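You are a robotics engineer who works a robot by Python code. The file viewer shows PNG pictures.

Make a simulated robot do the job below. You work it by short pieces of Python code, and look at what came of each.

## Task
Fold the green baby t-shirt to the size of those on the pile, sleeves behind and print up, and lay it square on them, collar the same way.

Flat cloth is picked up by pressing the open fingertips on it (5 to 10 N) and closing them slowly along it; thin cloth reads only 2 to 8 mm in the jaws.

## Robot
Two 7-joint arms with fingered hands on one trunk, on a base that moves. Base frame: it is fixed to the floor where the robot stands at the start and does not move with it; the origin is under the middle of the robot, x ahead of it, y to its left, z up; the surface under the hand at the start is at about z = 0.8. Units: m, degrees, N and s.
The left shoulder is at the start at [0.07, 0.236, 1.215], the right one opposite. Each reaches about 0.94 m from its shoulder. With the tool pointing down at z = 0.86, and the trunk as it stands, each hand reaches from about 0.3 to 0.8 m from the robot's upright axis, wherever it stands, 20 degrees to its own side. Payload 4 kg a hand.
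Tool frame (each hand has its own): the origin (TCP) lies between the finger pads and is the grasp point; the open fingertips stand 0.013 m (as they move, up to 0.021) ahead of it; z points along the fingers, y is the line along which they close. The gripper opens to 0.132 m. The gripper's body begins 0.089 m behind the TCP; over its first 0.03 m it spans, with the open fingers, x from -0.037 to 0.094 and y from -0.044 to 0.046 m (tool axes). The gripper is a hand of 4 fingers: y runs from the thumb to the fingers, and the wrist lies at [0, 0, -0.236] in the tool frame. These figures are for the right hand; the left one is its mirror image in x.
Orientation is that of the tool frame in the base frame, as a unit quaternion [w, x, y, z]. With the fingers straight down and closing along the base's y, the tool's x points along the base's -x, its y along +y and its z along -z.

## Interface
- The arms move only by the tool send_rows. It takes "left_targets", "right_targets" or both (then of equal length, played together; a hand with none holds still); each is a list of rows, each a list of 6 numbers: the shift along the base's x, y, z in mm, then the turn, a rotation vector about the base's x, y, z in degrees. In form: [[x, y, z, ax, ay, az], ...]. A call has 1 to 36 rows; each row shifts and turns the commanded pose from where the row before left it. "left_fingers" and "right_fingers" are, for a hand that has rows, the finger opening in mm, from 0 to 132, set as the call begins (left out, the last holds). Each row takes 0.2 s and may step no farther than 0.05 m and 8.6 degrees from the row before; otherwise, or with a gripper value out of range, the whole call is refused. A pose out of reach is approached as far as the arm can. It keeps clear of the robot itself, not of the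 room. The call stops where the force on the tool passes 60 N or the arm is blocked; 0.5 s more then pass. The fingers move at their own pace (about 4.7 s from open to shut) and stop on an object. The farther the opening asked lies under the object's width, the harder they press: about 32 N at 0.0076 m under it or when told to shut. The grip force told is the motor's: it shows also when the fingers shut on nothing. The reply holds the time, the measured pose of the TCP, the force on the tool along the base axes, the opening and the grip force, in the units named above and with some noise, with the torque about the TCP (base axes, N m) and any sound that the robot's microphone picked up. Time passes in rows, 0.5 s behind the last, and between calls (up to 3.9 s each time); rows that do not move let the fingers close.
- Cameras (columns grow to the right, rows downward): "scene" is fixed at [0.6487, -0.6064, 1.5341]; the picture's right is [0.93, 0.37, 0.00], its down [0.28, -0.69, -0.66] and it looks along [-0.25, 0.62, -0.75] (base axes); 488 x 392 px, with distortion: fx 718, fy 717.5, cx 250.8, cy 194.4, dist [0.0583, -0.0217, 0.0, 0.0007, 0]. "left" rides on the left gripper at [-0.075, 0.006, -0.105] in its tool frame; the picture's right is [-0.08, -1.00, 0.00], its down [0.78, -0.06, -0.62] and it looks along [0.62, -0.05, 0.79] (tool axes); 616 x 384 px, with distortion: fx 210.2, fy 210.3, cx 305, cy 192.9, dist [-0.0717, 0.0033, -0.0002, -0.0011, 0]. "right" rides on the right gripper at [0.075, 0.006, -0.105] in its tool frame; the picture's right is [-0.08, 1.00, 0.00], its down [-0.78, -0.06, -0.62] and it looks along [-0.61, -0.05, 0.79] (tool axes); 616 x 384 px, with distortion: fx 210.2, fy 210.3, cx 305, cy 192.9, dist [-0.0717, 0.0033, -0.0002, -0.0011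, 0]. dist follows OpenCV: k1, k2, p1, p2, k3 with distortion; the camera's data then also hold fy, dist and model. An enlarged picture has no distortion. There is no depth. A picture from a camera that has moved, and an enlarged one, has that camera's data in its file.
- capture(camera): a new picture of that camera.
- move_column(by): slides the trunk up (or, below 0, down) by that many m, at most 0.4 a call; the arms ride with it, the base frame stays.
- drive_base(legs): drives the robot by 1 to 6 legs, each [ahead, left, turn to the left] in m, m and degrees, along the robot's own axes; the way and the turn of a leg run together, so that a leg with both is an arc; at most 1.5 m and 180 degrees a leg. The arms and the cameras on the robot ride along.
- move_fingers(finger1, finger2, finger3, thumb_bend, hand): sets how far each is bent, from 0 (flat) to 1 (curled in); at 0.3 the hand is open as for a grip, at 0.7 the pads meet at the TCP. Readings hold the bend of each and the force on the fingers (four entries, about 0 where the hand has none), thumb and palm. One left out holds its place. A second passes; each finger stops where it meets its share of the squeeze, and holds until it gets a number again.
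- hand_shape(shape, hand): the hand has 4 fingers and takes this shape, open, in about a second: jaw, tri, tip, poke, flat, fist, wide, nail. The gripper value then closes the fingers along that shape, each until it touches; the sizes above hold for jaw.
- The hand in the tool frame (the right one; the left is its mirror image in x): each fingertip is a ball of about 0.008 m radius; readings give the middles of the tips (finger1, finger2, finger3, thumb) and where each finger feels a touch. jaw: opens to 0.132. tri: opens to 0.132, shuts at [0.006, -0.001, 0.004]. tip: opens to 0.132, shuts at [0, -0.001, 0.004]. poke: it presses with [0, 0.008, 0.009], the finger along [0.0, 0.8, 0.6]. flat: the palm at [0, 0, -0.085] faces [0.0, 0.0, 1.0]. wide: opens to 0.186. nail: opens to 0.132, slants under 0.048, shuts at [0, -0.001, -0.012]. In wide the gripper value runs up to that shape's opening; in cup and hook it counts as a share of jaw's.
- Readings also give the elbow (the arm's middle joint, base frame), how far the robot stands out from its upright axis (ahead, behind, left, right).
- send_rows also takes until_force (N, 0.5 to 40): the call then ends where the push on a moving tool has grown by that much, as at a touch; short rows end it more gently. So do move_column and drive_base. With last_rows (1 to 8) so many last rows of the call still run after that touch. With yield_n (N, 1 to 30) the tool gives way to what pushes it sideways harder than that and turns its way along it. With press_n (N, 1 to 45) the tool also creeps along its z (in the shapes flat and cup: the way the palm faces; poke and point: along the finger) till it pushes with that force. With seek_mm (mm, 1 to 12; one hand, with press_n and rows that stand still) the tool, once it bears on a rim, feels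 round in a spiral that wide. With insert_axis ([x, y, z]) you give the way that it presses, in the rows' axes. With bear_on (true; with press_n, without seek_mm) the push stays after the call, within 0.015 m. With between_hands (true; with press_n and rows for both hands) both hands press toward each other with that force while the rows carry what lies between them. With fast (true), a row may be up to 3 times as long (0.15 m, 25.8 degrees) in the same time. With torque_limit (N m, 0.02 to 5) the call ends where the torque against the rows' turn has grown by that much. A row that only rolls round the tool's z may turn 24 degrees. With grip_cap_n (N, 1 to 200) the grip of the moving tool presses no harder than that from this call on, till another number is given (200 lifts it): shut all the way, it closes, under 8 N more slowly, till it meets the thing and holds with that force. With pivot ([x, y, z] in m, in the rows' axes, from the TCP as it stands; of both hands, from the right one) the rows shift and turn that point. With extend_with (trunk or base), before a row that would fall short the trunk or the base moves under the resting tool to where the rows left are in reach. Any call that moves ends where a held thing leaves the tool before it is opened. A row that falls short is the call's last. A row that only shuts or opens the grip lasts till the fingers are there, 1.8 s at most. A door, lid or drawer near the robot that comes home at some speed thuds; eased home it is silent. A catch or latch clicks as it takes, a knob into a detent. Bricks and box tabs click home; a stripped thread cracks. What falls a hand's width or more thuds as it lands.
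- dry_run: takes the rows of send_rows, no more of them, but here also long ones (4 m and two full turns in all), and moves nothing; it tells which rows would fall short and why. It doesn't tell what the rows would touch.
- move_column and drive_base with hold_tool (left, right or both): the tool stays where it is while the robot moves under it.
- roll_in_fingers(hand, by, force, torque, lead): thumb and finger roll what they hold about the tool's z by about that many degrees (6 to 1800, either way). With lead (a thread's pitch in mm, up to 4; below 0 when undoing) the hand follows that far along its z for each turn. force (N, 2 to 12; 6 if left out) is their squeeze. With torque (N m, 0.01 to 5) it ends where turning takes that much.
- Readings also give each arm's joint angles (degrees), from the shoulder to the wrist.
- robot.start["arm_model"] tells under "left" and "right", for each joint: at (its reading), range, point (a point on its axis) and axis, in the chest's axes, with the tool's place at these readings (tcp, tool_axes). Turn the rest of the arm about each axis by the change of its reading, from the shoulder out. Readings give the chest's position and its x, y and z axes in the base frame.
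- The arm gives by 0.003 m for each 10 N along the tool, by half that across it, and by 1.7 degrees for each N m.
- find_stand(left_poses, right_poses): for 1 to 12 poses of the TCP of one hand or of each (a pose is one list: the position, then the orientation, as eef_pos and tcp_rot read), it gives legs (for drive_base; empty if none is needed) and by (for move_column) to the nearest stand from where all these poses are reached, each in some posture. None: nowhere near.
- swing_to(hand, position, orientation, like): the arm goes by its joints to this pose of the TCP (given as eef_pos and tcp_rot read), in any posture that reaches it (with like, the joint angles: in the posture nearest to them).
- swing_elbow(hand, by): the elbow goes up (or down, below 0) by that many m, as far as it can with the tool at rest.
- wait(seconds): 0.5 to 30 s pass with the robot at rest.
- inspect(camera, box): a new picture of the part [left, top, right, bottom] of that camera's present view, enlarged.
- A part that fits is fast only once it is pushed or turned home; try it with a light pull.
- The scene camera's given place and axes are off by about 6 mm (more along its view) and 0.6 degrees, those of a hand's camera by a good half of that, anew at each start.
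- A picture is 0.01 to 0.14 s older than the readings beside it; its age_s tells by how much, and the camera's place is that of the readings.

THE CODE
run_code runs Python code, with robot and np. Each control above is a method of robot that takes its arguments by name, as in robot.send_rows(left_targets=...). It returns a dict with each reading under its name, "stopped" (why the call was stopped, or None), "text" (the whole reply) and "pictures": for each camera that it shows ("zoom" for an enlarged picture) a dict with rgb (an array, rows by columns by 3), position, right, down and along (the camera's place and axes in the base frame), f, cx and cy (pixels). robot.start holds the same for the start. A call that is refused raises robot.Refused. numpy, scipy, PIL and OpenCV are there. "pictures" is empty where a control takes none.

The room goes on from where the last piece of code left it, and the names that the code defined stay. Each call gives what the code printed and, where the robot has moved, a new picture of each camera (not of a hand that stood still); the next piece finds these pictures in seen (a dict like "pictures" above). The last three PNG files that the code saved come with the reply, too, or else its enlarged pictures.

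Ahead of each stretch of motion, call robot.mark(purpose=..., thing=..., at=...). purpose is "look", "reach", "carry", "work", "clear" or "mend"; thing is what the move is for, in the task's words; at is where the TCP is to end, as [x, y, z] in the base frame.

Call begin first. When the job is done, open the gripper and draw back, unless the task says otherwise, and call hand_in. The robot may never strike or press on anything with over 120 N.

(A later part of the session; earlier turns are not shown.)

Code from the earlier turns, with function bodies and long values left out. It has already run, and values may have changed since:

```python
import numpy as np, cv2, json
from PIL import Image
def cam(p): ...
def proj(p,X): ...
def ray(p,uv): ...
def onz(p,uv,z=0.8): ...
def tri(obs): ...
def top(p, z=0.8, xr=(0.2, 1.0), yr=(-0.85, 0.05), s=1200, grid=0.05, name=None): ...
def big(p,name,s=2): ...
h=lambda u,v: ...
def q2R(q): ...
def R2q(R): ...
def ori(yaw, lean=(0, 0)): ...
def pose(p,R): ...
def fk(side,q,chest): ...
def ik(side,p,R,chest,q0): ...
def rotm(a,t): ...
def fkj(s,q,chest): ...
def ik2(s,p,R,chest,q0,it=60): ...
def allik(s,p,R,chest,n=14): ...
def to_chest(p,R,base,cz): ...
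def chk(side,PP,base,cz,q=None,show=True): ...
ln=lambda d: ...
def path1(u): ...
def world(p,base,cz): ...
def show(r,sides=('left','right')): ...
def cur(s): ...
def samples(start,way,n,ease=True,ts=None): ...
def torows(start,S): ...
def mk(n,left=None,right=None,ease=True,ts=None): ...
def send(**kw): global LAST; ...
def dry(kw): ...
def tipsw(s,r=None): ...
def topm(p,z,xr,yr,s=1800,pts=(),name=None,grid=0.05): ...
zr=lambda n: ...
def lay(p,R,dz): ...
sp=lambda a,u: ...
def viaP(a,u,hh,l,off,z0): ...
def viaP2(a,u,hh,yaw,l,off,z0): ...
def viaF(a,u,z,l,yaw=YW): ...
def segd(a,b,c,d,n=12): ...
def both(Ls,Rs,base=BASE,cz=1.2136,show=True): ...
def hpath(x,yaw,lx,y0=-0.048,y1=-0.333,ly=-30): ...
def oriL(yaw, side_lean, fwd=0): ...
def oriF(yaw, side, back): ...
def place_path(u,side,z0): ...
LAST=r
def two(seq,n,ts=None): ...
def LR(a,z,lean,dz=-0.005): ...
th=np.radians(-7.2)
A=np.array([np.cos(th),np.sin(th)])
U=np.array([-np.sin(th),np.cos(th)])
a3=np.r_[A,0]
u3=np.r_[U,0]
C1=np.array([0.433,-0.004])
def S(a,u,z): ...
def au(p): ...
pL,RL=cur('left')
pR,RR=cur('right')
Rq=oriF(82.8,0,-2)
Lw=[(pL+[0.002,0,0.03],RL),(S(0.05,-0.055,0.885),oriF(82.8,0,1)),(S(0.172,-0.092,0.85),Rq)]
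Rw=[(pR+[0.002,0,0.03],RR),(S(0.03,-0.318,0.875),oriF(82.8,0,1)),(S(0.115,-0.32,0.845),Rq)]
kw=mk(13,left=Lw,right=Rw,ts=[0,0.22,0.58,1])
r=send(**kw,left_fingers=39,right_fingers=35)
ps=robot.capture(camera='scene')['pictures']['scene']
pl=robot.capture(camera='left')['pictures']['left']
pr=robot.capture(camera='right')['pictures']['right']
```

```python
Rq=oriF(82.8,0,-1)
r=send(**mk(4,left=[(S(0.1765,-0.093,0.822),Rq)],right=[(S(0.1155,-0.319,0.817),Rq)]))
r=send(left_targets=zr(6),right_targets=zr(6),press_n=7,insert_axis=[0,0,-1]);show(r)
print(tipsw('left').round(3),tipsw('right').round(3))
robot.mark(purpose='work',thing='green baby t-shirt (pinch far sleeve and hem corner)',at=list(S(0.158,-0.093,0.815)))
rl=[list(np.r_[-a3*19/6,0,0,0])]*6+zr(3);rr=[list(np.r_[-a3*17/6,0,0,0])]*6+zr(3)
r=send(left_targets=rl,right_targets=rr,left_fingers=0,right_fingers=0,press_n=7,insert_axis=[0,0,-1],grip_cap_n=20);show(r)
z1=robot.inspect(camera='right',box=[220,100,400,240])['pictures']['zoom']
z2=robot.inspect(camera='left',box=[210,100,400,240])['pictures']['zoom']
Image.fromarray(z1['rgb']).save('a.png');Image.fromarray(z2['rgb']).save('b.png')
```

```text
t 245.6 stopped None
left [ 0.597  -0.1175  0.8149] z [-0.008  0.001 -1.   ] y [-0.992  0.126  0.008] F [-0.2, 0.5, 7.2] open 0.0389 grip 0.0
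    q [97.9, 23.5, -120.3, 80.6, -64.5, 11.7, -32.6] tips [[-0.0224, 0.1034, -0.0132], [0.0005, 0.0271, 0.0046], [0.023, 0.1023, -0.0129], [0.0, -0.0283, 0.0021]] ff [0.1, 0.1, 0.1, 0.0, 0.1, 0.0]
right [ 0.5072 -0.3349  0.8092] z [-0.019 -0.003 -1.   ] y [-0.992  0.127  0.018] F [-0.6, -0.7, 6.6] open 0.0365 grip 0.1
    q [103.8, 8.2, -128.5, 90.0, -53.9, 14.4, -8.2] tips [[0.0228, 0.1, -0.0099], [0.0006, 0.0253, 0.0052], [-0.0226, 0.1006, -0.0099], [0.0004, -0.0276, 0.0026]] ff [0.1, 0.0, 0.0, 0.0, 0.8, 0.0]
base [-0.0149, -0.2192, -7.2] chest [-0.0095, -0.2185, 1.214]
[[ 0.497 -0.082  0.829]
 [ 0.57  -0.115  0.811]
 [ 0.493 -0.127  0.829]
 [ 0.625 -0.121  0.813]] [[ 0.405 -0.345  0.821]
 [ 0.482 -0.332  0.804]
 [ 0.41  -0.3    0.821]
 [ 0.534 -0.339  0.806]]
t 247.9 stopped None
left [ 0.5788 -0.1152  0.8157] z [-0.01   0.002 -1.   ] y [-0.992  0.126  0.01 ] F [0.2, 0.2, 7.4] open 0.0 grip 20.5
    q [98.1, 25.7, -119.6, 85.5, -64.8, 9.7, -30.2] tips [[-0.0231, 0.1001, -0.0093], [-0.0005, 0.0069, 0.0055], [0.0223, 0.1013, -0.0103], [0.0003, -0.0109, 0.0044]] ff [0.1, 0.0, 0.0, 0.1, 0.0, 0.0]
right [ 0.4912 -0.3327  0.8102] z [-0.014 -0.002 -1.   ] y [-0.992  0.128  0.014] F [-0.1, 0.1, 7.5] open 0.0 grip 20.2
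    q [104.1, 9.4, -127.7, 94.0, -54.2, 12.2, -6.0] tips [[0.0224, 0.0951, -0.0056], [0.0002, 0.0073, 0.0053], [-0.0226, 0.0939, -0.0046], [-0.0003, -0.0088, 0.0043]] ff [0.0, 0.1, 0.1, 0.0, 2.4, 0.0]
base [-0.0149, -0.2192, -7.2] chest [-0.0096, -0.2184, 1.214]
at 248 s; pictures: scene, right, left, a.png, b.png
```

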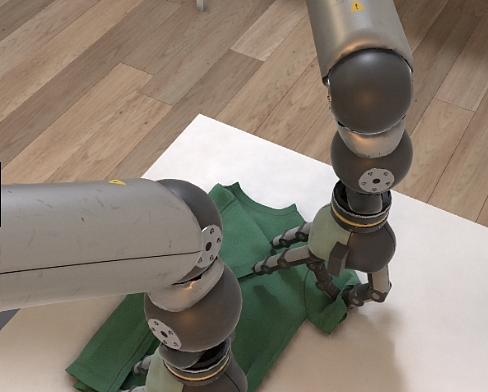

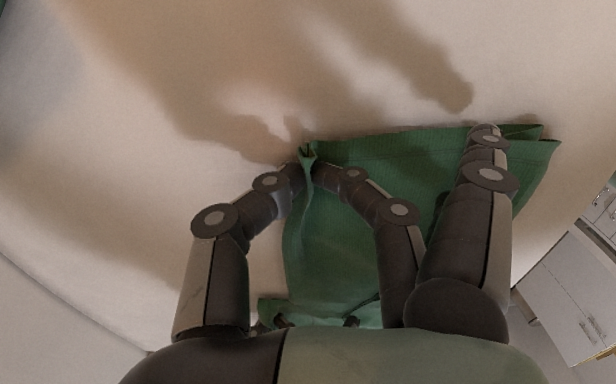

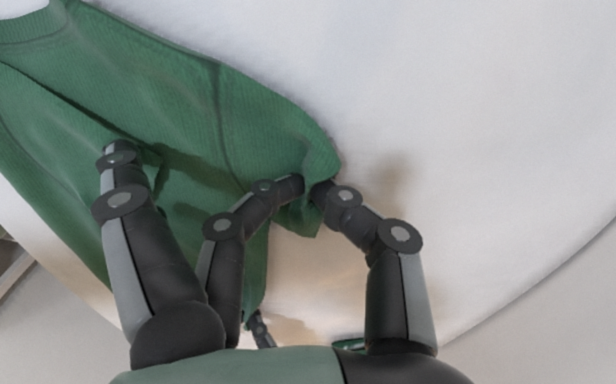

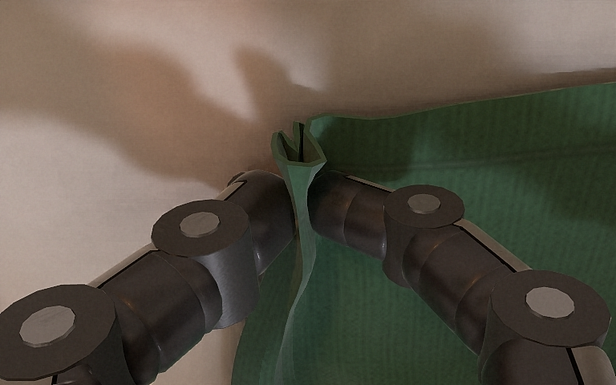

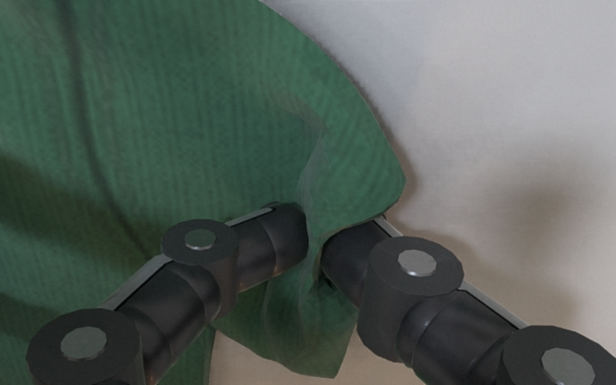

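```python
robot.mark(purpose='work',thing='green baby t-shirt (fold the second side over)',at=list(S(-0.004,-0.095,0.835)))
Rq=oriF(82.8,0,-2)
Lw=[(S(0.147,-0.094,0.855),Rq),(S(0.10,-0.096,0.89),Rq),(S(0.04,-0.098,0.885),Rq)]
Rw=[(S(0.094,-0.32,0.83),Rq),(S(0.076,-0.321,0.846),Rq),(S(0.05,-0.322,0.845),Rq)]
r=send(**mk(12,left=Lw,right=Rw,ts=[0,0.3,0.66,1]));show(r)
ps=robot.capture(camera='scene')['pictures']['scene']
pl=robot.capture(camera='left')['pictures']['left']
pr=robot.capture(camera='right')['pictures']['right']
big(ps,'s.png',2); big(pl,'l.png',2); big(pr,'r.png',2)
```

```text
t 251.4 stopped None
left [ 0.4593 -0.1067  0.8809] z [-0.045  0.008 -0.999] y [-0.991  0.125  0.046] F [-0.1, 0.3, 0.5] open 0.0 grip 20.0
    q [105.9, 35.9, -114.0, 115.6, -72.1, 7.6, -12.5] tips [[-0.023, 0.0777, 0.0044], [-0.0001, 0.0069, 0.0044], [0.0235, 0.0768, 0.0041], [-0.0006, -0.0104, 0.0026]] ff [0.1, 0.0, 0.0, 0.1, 0.0, 0.1]
right [ 0.4418 -0.3295  0.8424] z [-0.031  0.002 -1.   ] y [-0.992  0.12   0.031] F [0.1, -0.4, 0.3] open 0.0 grip 20.1
    q [108.1, 13.3, -124.0, 106.3, -57.0, 10.7, 0.2] tips [[0.022, 0.0866, 0.0003], [0.0002, 0.0073, 0.0053], [-0.0242, 0.0778, 0.004], [-0.0003, -0.0088, 0.0043]] ff [0.0, 0.0, 0.0, 0.0, 0.0, 0.0]
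base [-0.0148, -0.2192, -7.2] chest [-0.0087, -0.2181, 1.2135]
at 253 s; pictures: scene, right, left, s.png, l.png, r.png
```

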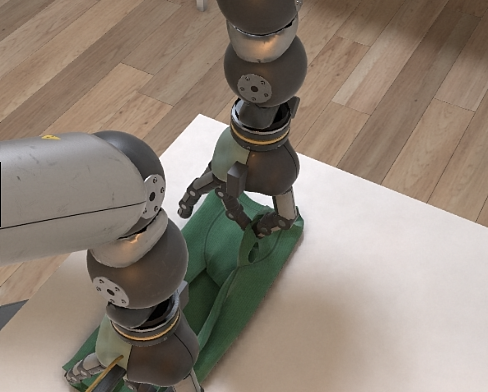

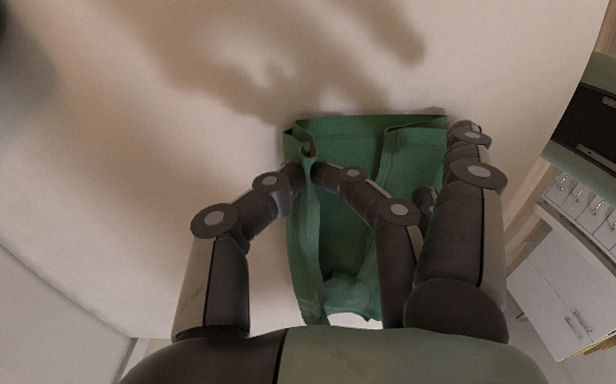

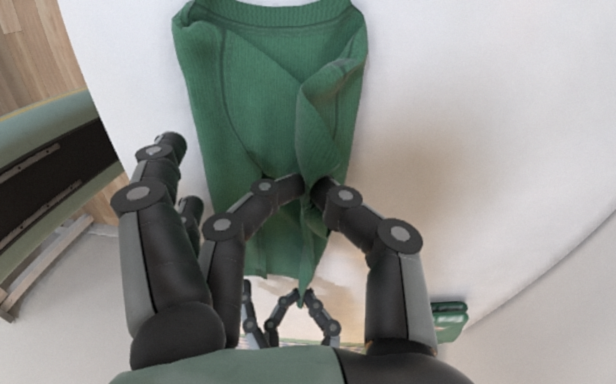

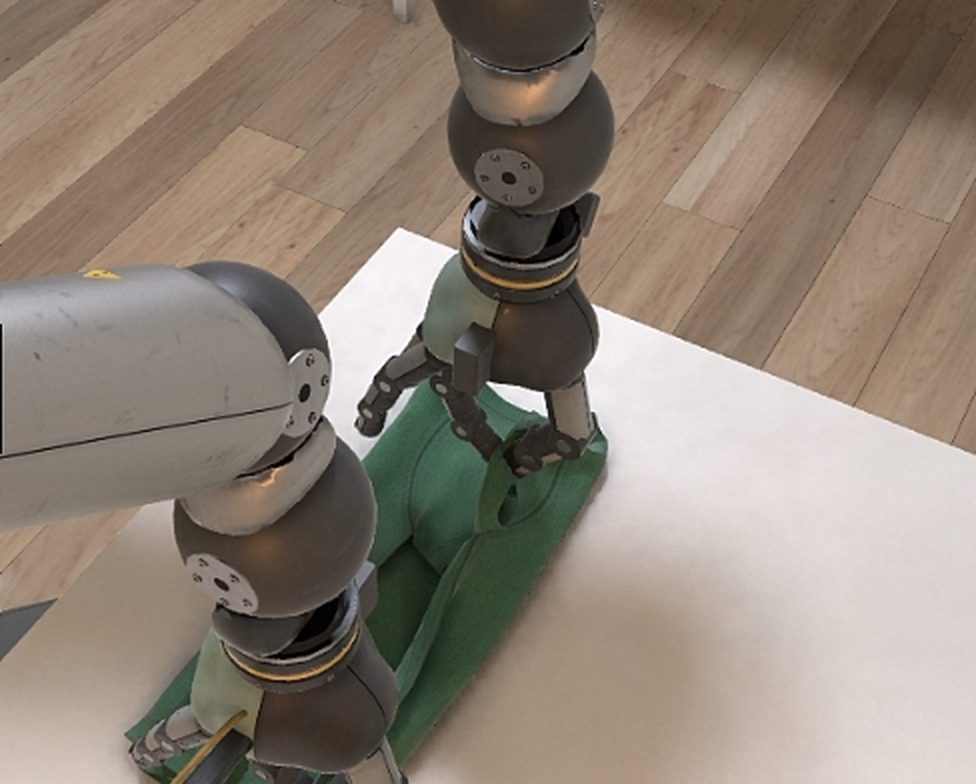

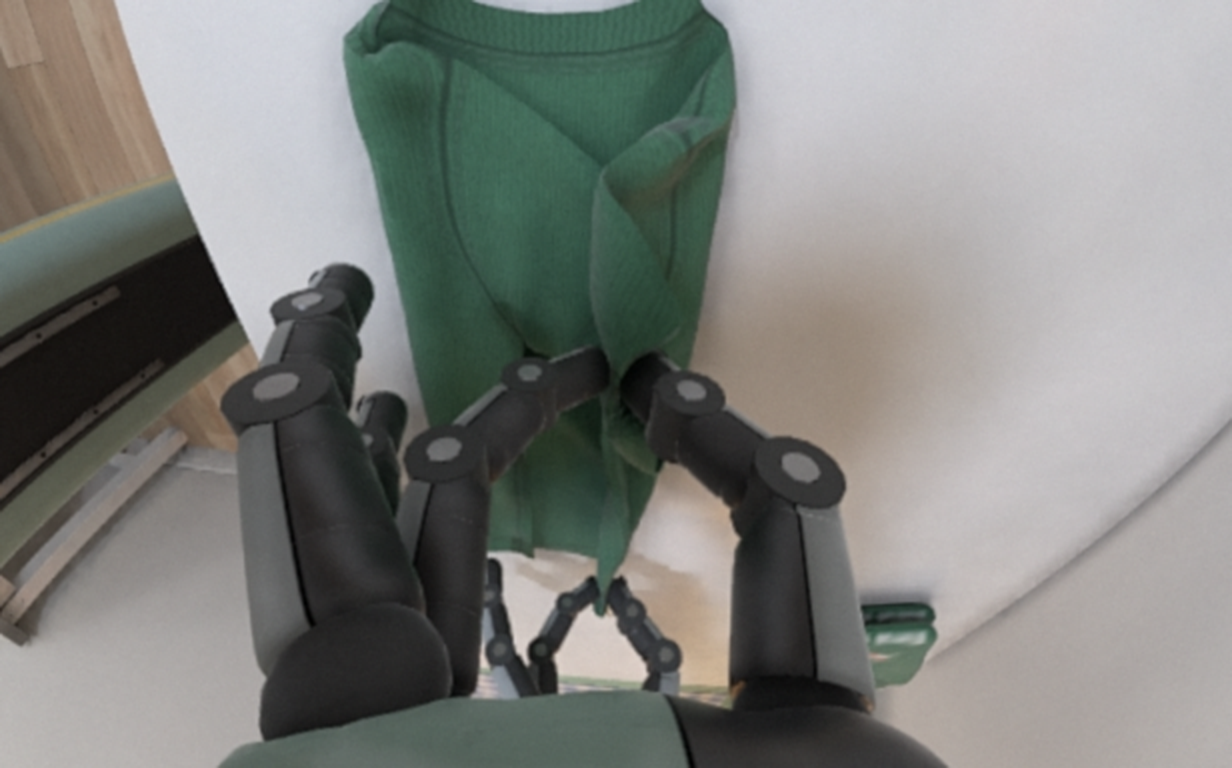

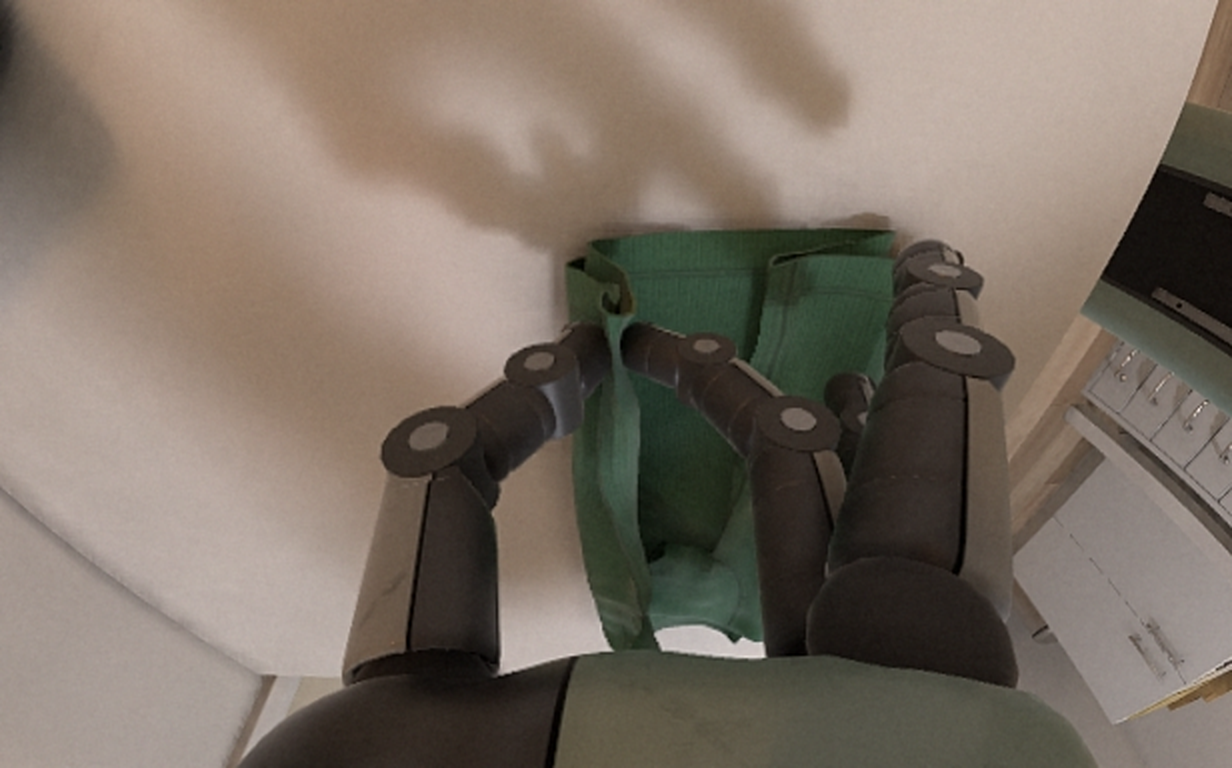

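```python
def edges():
    pass
print('L near',au(onz(pl,[h(345,42),h(372,150),h(398,290),h(425,420)],0.808)))
print('L far ',au(onz(pl,[h(730,40),h(735,100),h(718,210),h(695,340),h(655,490)],0.812)))
print('L tips',au(onz(pl,[h(385,2),h(703,2)],0.812)))
print('R far',au(onz(pr,[h(567,265),h(570,380),h(575,480),h(590,575)],0.808)),'inner',au(onz(pr,[h(592,243)],0.802)))
print('R near inner',au(onz(pr,[h(893,232)],0.802)))
print('S far',au(onz(ps,[h(607,445),h(600,475),h(540,570),h(480,660),h(420,745)],0.812)))
print('S near',au(onz(ps,[h(428,382),h(365,460),h(185,665),h(125,735)],0.808)))
topm(pl,0.81,(0.32,0.56),(-0.30,0.06),s=2600,name='b.png')
topm(ps,0.81,(0.30,0.56),(-0.36,0.06),s=2400,name='a.png')
```

```text
L near [[-0.062 -0.019]
 [-0.06  -0.055]
 [-0.062 -0.116]
 [-0.065 -0.199]]
L far  [[ 0.07  -0.012]
 [ 0.076 -0.029]
 [ 0.078 -0.067]
 [ 0.08  -0.127]
 [ 0.077 -0.24 ]]
L tips [[-0.043 -0.008]
 [ 0.06  -0.003]]
R far [[ 0.062 -0.342]
 [ 0.068 -0.294]
 [ 0.073 -0.231]
 [ 0.076 -0.134]] inner [[ 0.053 -0.347]]
R near inner [[-0.055 -0.344]]
S far [[ 0.062 -0.021]
 [ 0.069 -0.045]
 [ 0.07  -0.128]
 [ 0.069 -0.199]
 [ 0.066 -0.262]]
S near [[-0.07  -0.027]
 [-0.071 -0.105]
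 [-0.079 -0.282]
 [-0.081 -0.333]]
at 253 s; pictures: b.png, a.png
```

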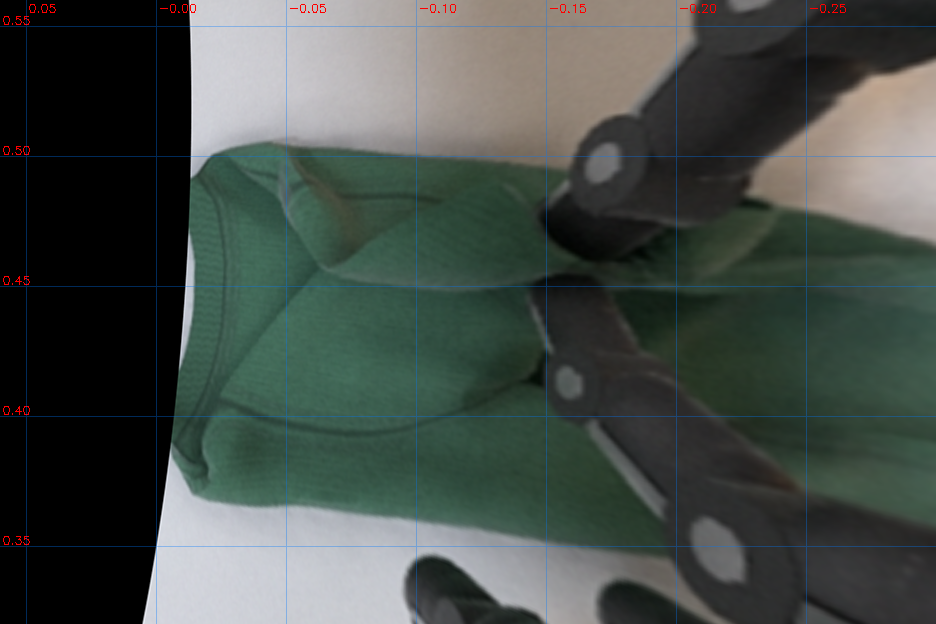

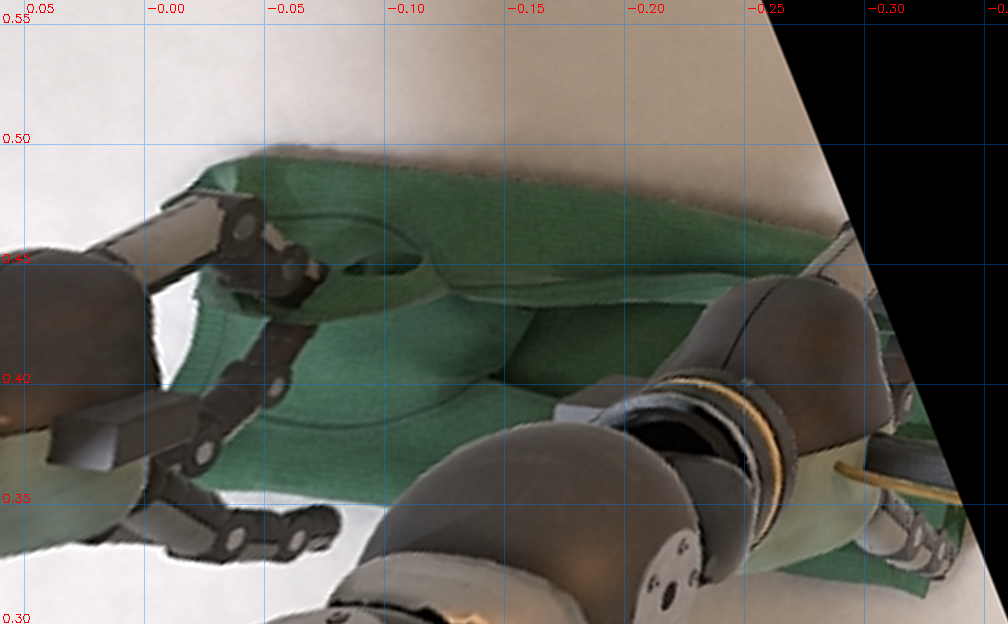

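```python
Rq=oriF(82.8,0,-2)
Lw=[(S(0.012,-0.098,0.862),Rq),(S(-0.004,-0.098,0.833),Rq)]
Rw=[(S(0.037,-0.322,0.835),Rq),(S(0.028,-0.322,0.822),Rq)]
r=send(**mk(6,left=Lw,right=Rw,ts=[0,0.5,1]));show(r)
ps=robot.capture(camera='scene')['pictures']['scene']
pl=robot.capture(camera='left')['pictures']['left']
pr=robot.capture(camera='right')['pictures']['right']
z2=robot.inspect(camera='scene',box=[160,160,330,300])['pictures']['zoom']
big(z2,'s.png',2); big(pl,'l.png',2); big(pr,'r.png',2)
```

```text
t 257.8 stopped None
left [ 0.417  -0.101   0.8325] z [-0.034  0.002 -0.999] y [-0.991  0.127  0.034] F [-0.3, 0.2, 0.6] open 0.0 grip 20.0
    q [100.1, 37.5, -116.1, 122.1, -69.1, -1.8, -8.2] tips [[-0.023, 0.0777, 0.0044], [-0.0001, 0.0069, 0.0044], [0.0235, 0.0768, 0.0041], [-0.0006, -0.0104, 0.0026]] ff [0.0, 0.0, 0.0, 0.1, 0.0, 0.1]
right [ 0.4203 -0.3269  0.8219] z [-0.036  0.011 -0.999] y [-0.991  0.128  0.037] F [-0.1, -0.2, 0.6] open 0.0 grip 20.3
    q [105.7, 13.7, -124.4, 109.1, -56.1, 6.9, 2.6] tips [[0.022, 0.0866, 0.0003], [0.0002, 0.0073, 0.0053], [-0.0242, 0.0778, 0.004], [-0.0003, -0.0088, 0.0043]] ff [0.1, 0.0, 0.0, 0.0, 0.1, 0.0]
base [-0.0148, -0.2192, -7.2] chest [-0.0088, -0.218, 1.2135]
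at 259 s; pictures: scene, right, left, s.png, l.png, r.png
```

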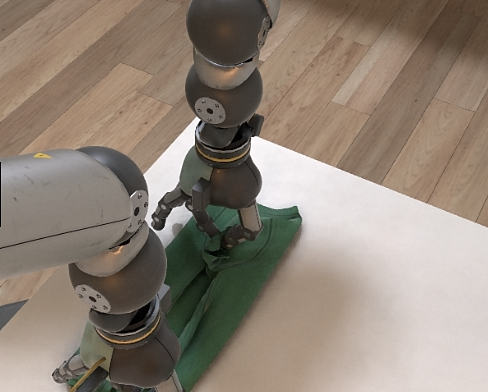

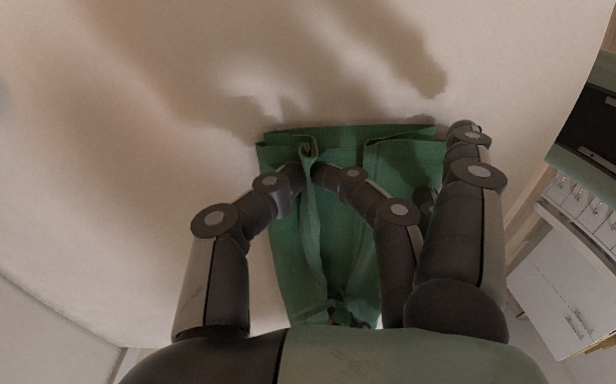

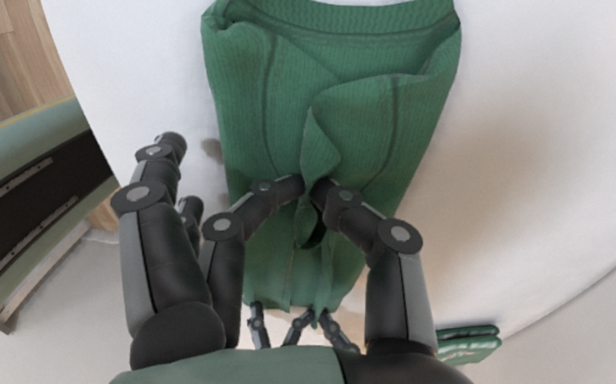

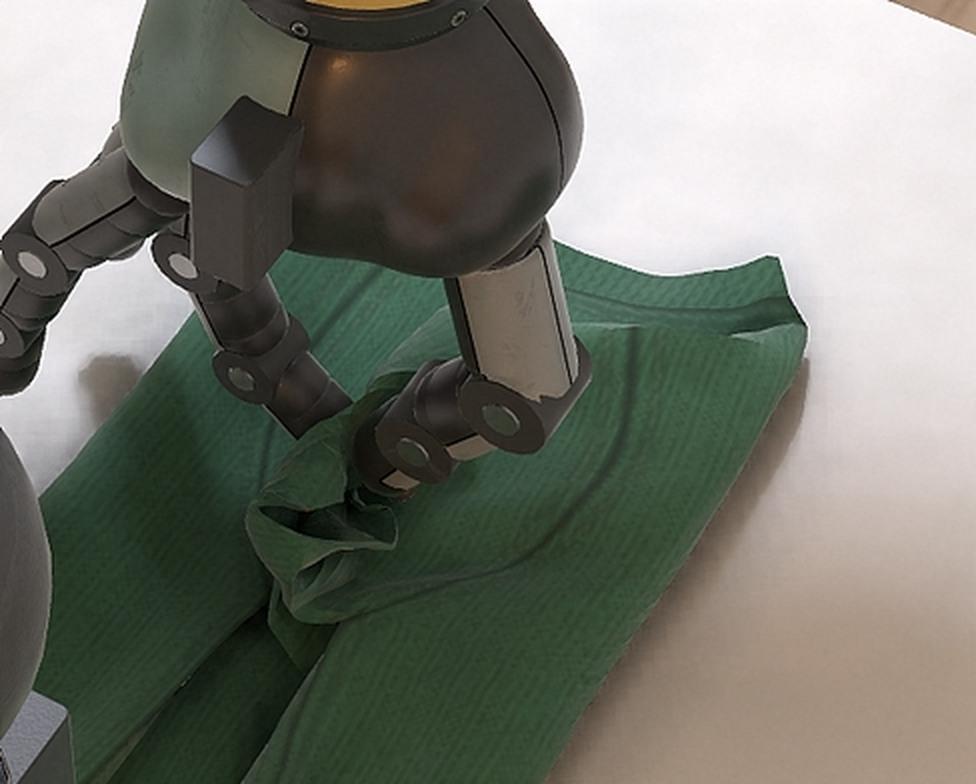

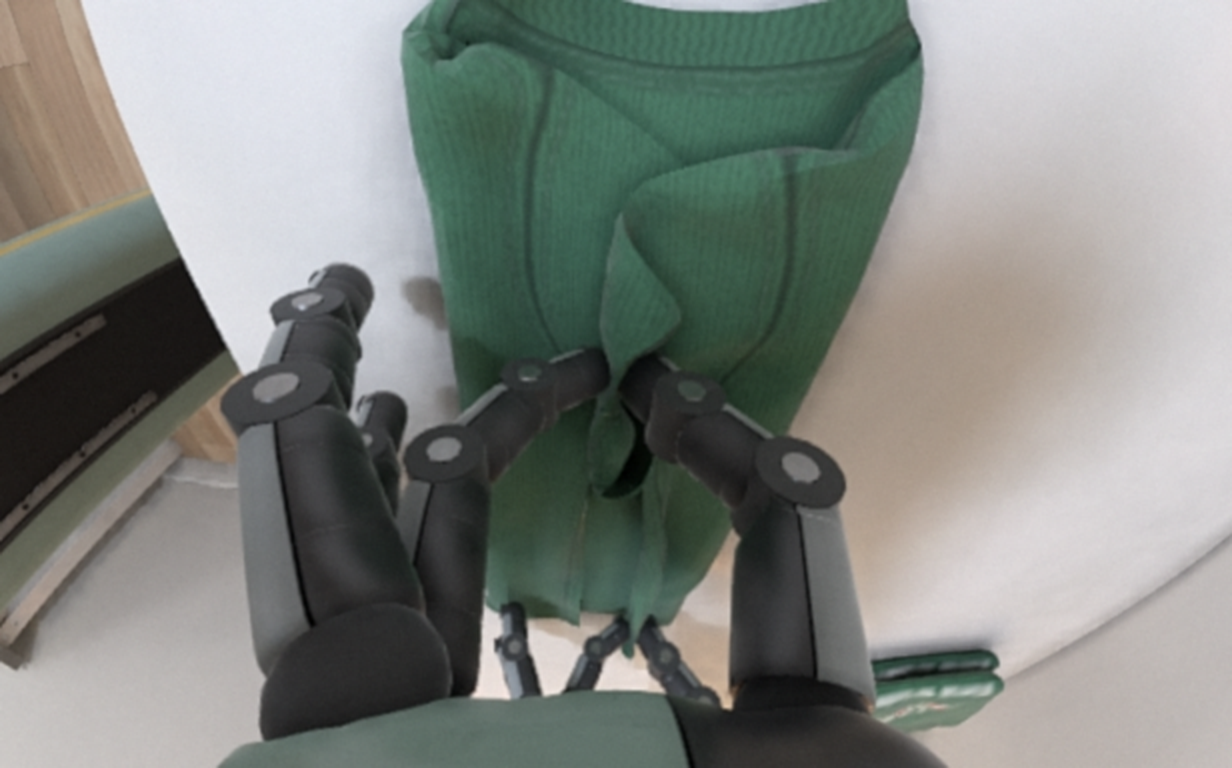

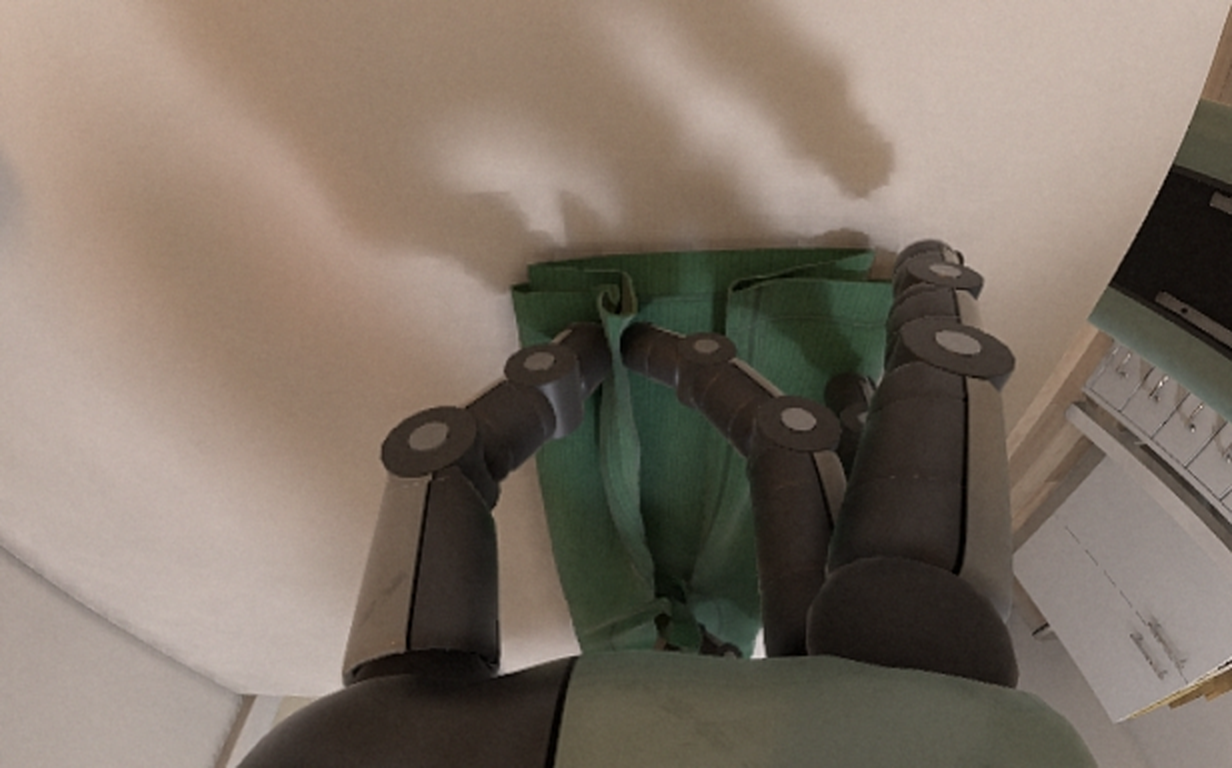

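```python
print('L near',au(onz(pl,[h(402,45),h(420,170),h(448,300),h(458,400)],0.808)))
print('L far ',au(onz(pl,[h(920,45),h(922,110),h(875,230),h(800,410),h(725,540)],0.812)))
print('R far',au(onz(pr,[h(513,288),h(535,450),h(560,575),h(582,655)],0.806)),'inner',au(onz(pr,[h(529,265)],0.802)))
print('R near inner',au(onz(pr,[h(871,250)],0.802)),'flap1 edge',au(onz(pr,[h(728,290)],0.806)))
print('S far',au(onz(ps,[[301,217],[300,230],[265,287],[230,336],[200,375]],0.812)))
print('S near',au(onz(ps,[[165,262],[76,356]],0.808)))
topm(pl,0.81,(0.32,0.56),(-0.30,0.06),s=2600,name='b.png')
topm(ps,0.81,(0.30,0.56),(-0.36,0.06),s=2400,name='a.png')
```

```text
L near [[-0.062 -0.021]
 [-0.062 -0.051]
 [-0.06  -0.092]
 [-0.063 -0.137]]
L far  [[ 0.065 -0.01 ]
 [ 0.072 -0.023]
 [ 0.072 -0.055]
 [ 0.074 -0.125]
 [ 0.067 -0.218]]
R far [[ 0.056 -0.344]
 [ 0.063 -0.273]
 [ 0.069 -0.17 ]
 [ 0.073 -0.042]] inner [[ 0.05  -0.349]]
R near inner [[-0.057 -0.345]] flap1 edge [[-0.011 -0.337]]
S far [[ 0.055 -0.014]
 [ 0.064 -0.034]
 [ 0.066 -0.133]
 [ 0.063 -0.212]
 [ 0.059 -0.27 ]]
S near [[-0.062 -0.159]
 [-0.077 -0.315]]
at 259 s; pictures: b.png, a.png
```

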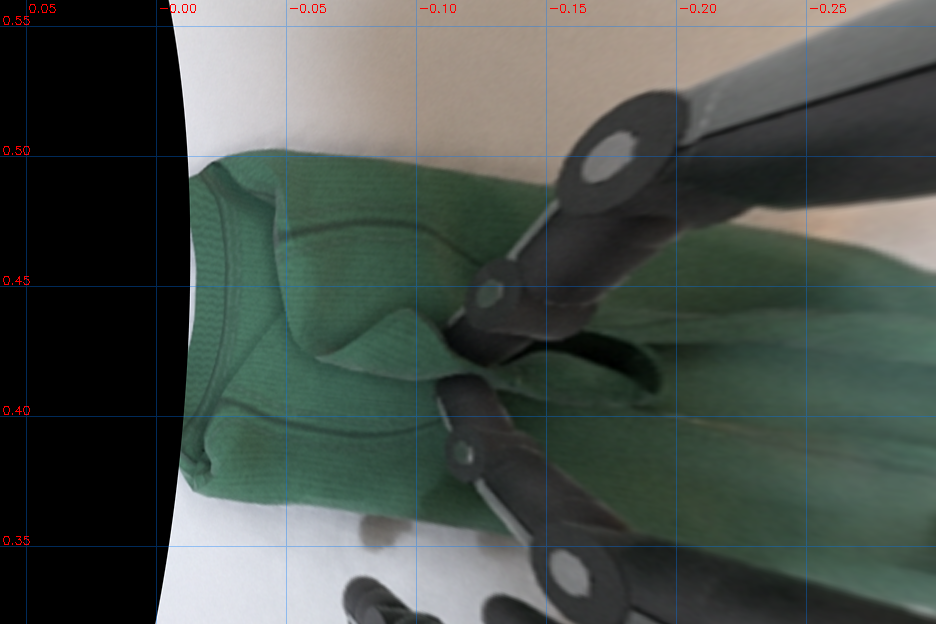

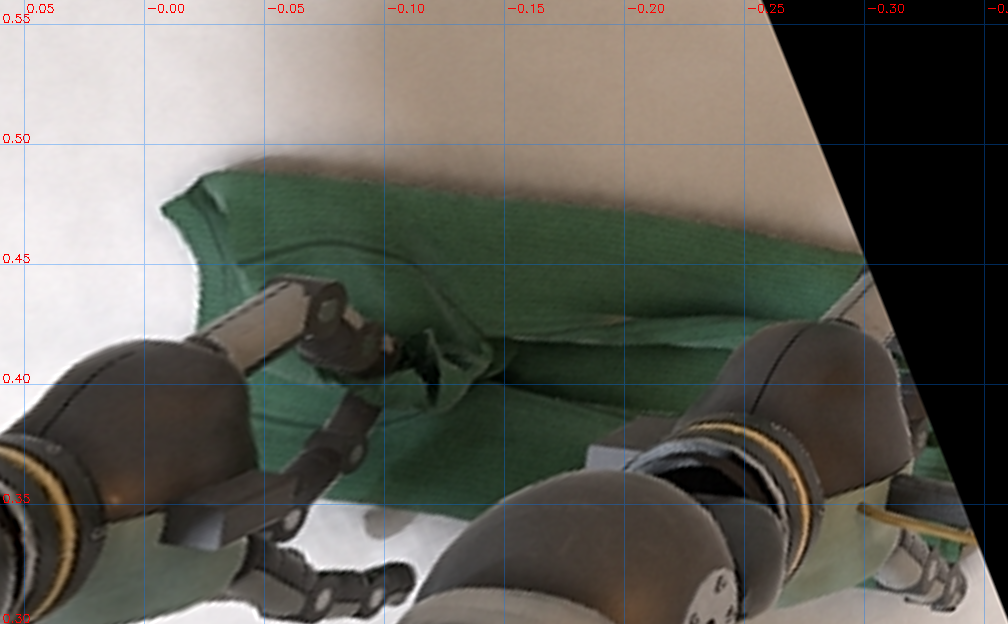

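```python
pL,RL=cur('left');pR,RR=cur('right')
r=send(**mk(3,left=[(pL+a3*0.009+[0,0,-0.003],RL)],right=[(pR+a3*0.005+[0,0,-0.002],RR)]))
robot.mark(purpose='clear',thing='green baby t-shirt (let go of the second flap)',at=list(pL-a3*0.02))
pL,RL=cur('left');pR,RR=cur('right')
r=send(**mk(7,left=[(pL-a3*0.022,RL)],right=[(pR-a3*0.02,RR)],ease=False),left_fingers=40,right_fingers=36);show(r)
ps=robot.capture(camera='scene')['pictures']['scene']
pl=robot.capture(camera='left')['pictures']['left']
pr=robot.capture(camera='right')['pictures']['right']
z2=robot.inspect(camera='scene',box=[150,160,330,320])['pictures']['zoom']
big(z2,'s.png',2); big(pl,'l.png',2); big(pr,'r.png',2)
```

```text
t 262.0 stopped None
left [ 0.4041 -0.0987  0.8305] z [-0.034  0.002 -0.999] y [-0.991  0.127  0.034] F [-0.1, 0.2, 0.3] open 0.0403 grip 0.0
    q [100.0, 37.8, -116.8, 124.4, -68.6, -3.1, -6.5] tips [[-0.0232, 0.102, -0.0119], [0.0002, 0.028, 0.0055], [0.0229, 0.0987, -0.0082], [0.0004, -0.0297, 0.0028]] ff [0.0, 0.0, 0.1, 0.0, 0.0, 0.0]
right [ 0.4059 -0.3248  0.8194] z [-0.036  0.011 -0.999] y [-0.991  0.128  0.037] F [0.0, -0.2, 0.6] open 0.0331 grip 0.0
    q [105.6, 13.6, -124.7, 111.6, -55.5, 5.3, 4.6] tips [[0.0232, 0.1021, -0.012], [0.0004, 0.0256, 0.0047], [-0.0229, 0.1025, -0.0119], [0.0005, -0.0259, 0.004]] ff [0.1, 0.0, 0.0, 0.0, 0.0, 0.0]
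base [-0.0148, -0.2192, -7.2] chest [-0.0089, -0.2182, 1.2146]
at 262 s; pictures: scene, right, left, s.png, l.png, r.png
```

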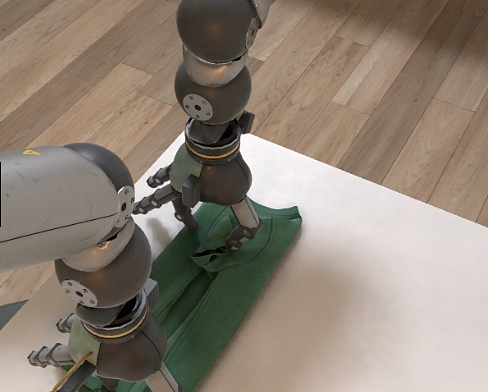

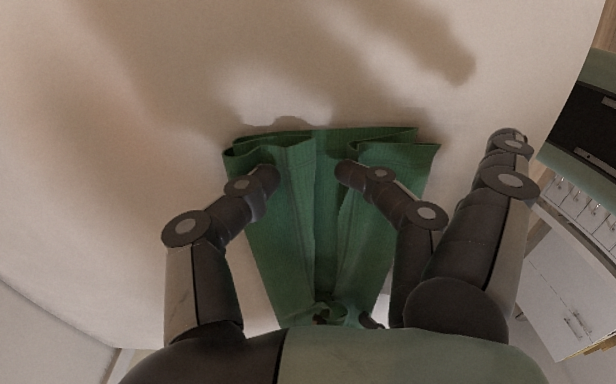

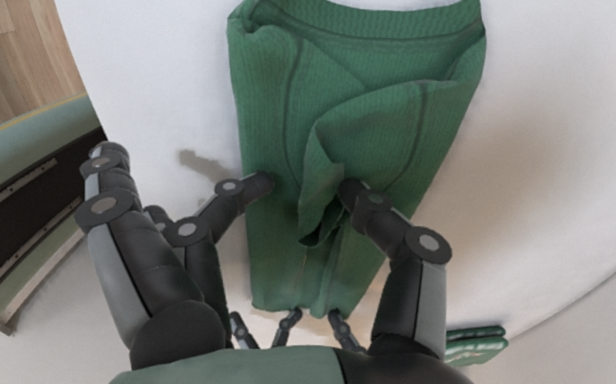

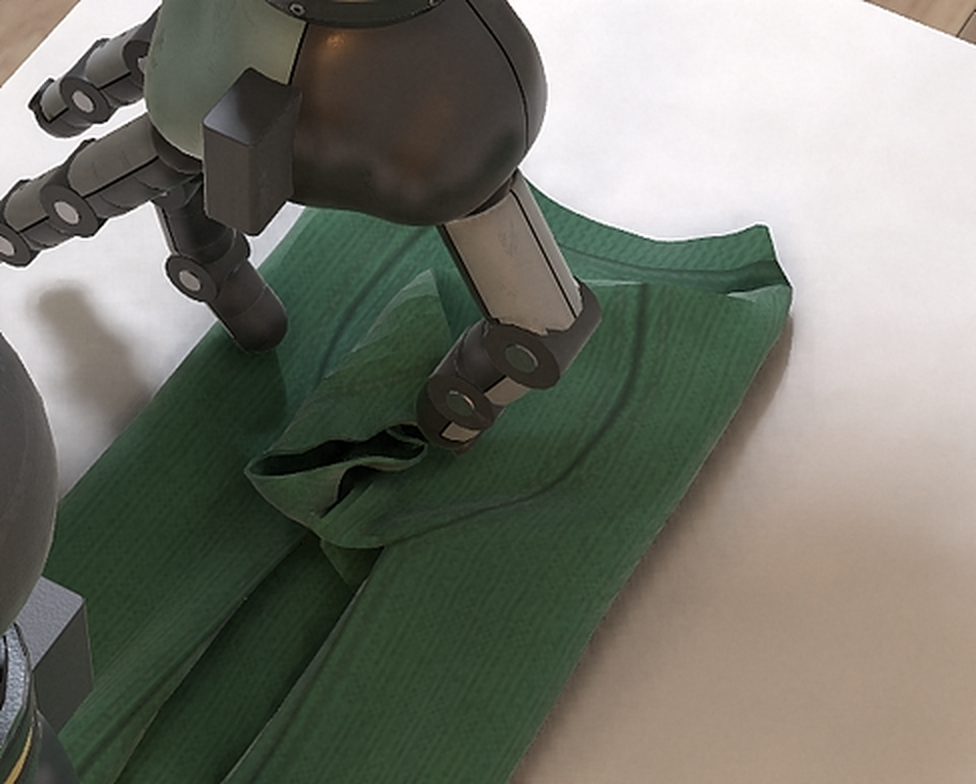

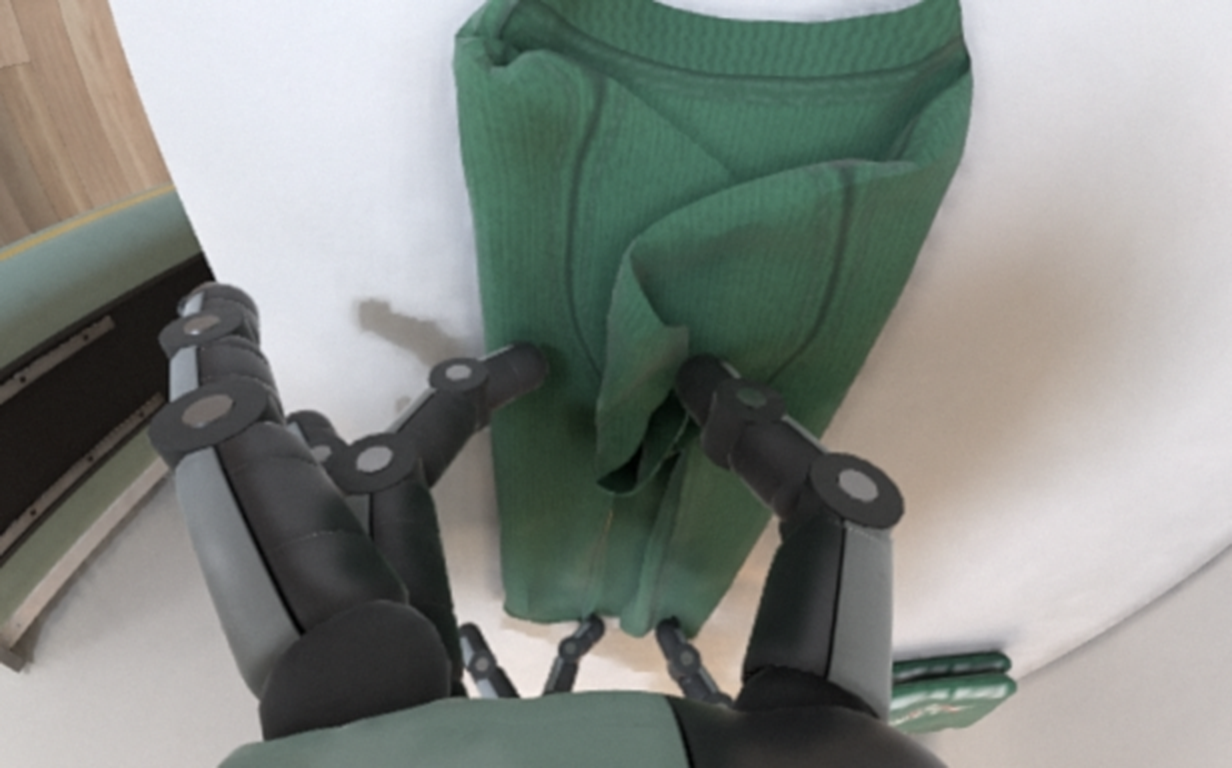

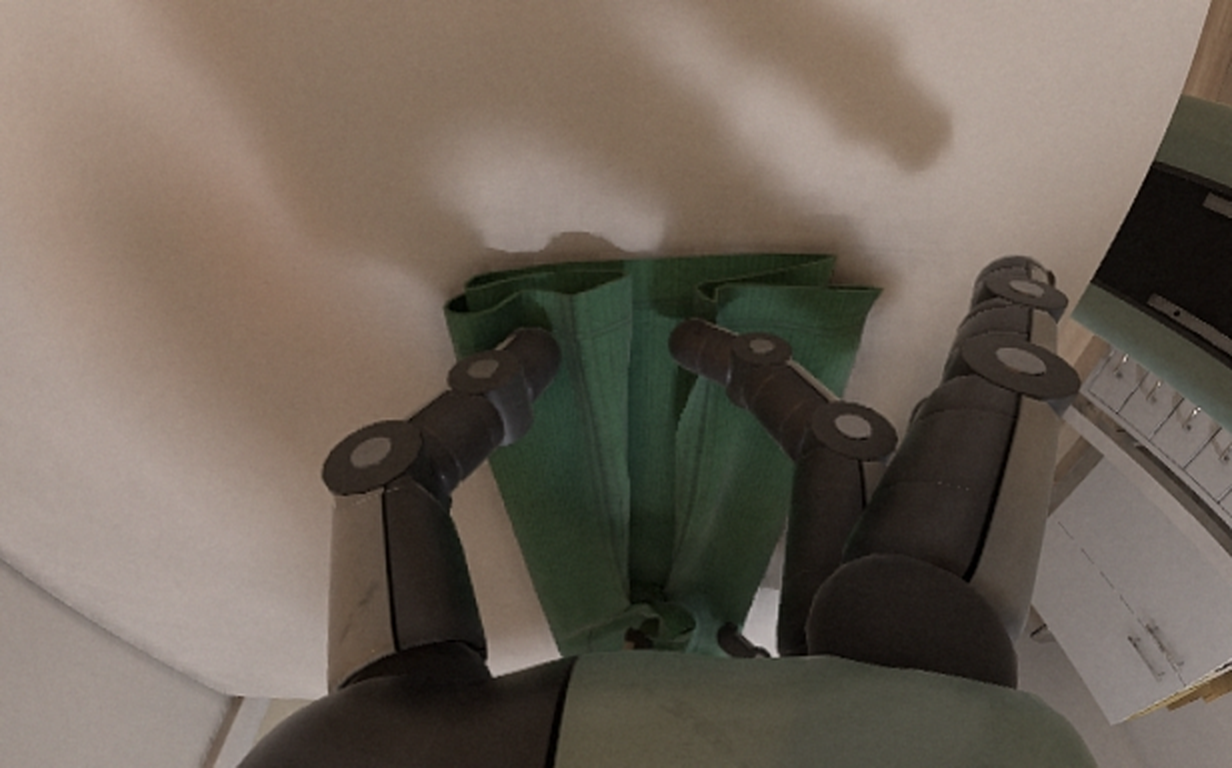

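```python
pL,RL=cur('left')
robot.mark(purpose='work',thing='green baby t-shirt (smooth the sleeve flat)',at=list(pL-a3*0.05))
r=send(**mk(9,left=[(pL-a3*0.025+u3*0.002+[0,0,0.000],RL),(pL-a3*0.05+u3*0.003+[0,0,0.001],RL)],ease=False));show(r,('left',))
pl=robot.capture(camera='left')['pictures']['left']
z2=robot.inspect(camera='scene',box=[150,160,330,320])['pictures']['zoom']
big(z2,'s.png',2); big(pl,'l.png',2)
```

```text
t 264.3 stopped None
left [ 0.3554 -0.0895  0.831 ] z [-0.034  0.002 -0.999] y [-0.991  0.127  0.034] F [0.2, 0.2, 0.5] open 0.0403 grip 0.1
    q [99.2, 39.6, -116.9, 133.7, -69.7, -7.2, 0.5] tips [[-0.0232, 0.102, -0.0119], [0.0002, 0.028, 0.0055], [0.0228, 0.0991, -0.009], [0.0004, -0.0297, 0.0028]] ff [0.0, 0.0, 0.0, 0.0, 0.1, 0.0]
base [-0.0148, -0.2192, -7.2] chest [-0.0091, -0.2181, 1.2146]
at 265 s; pictures: scene, left, s.png, l.png
```

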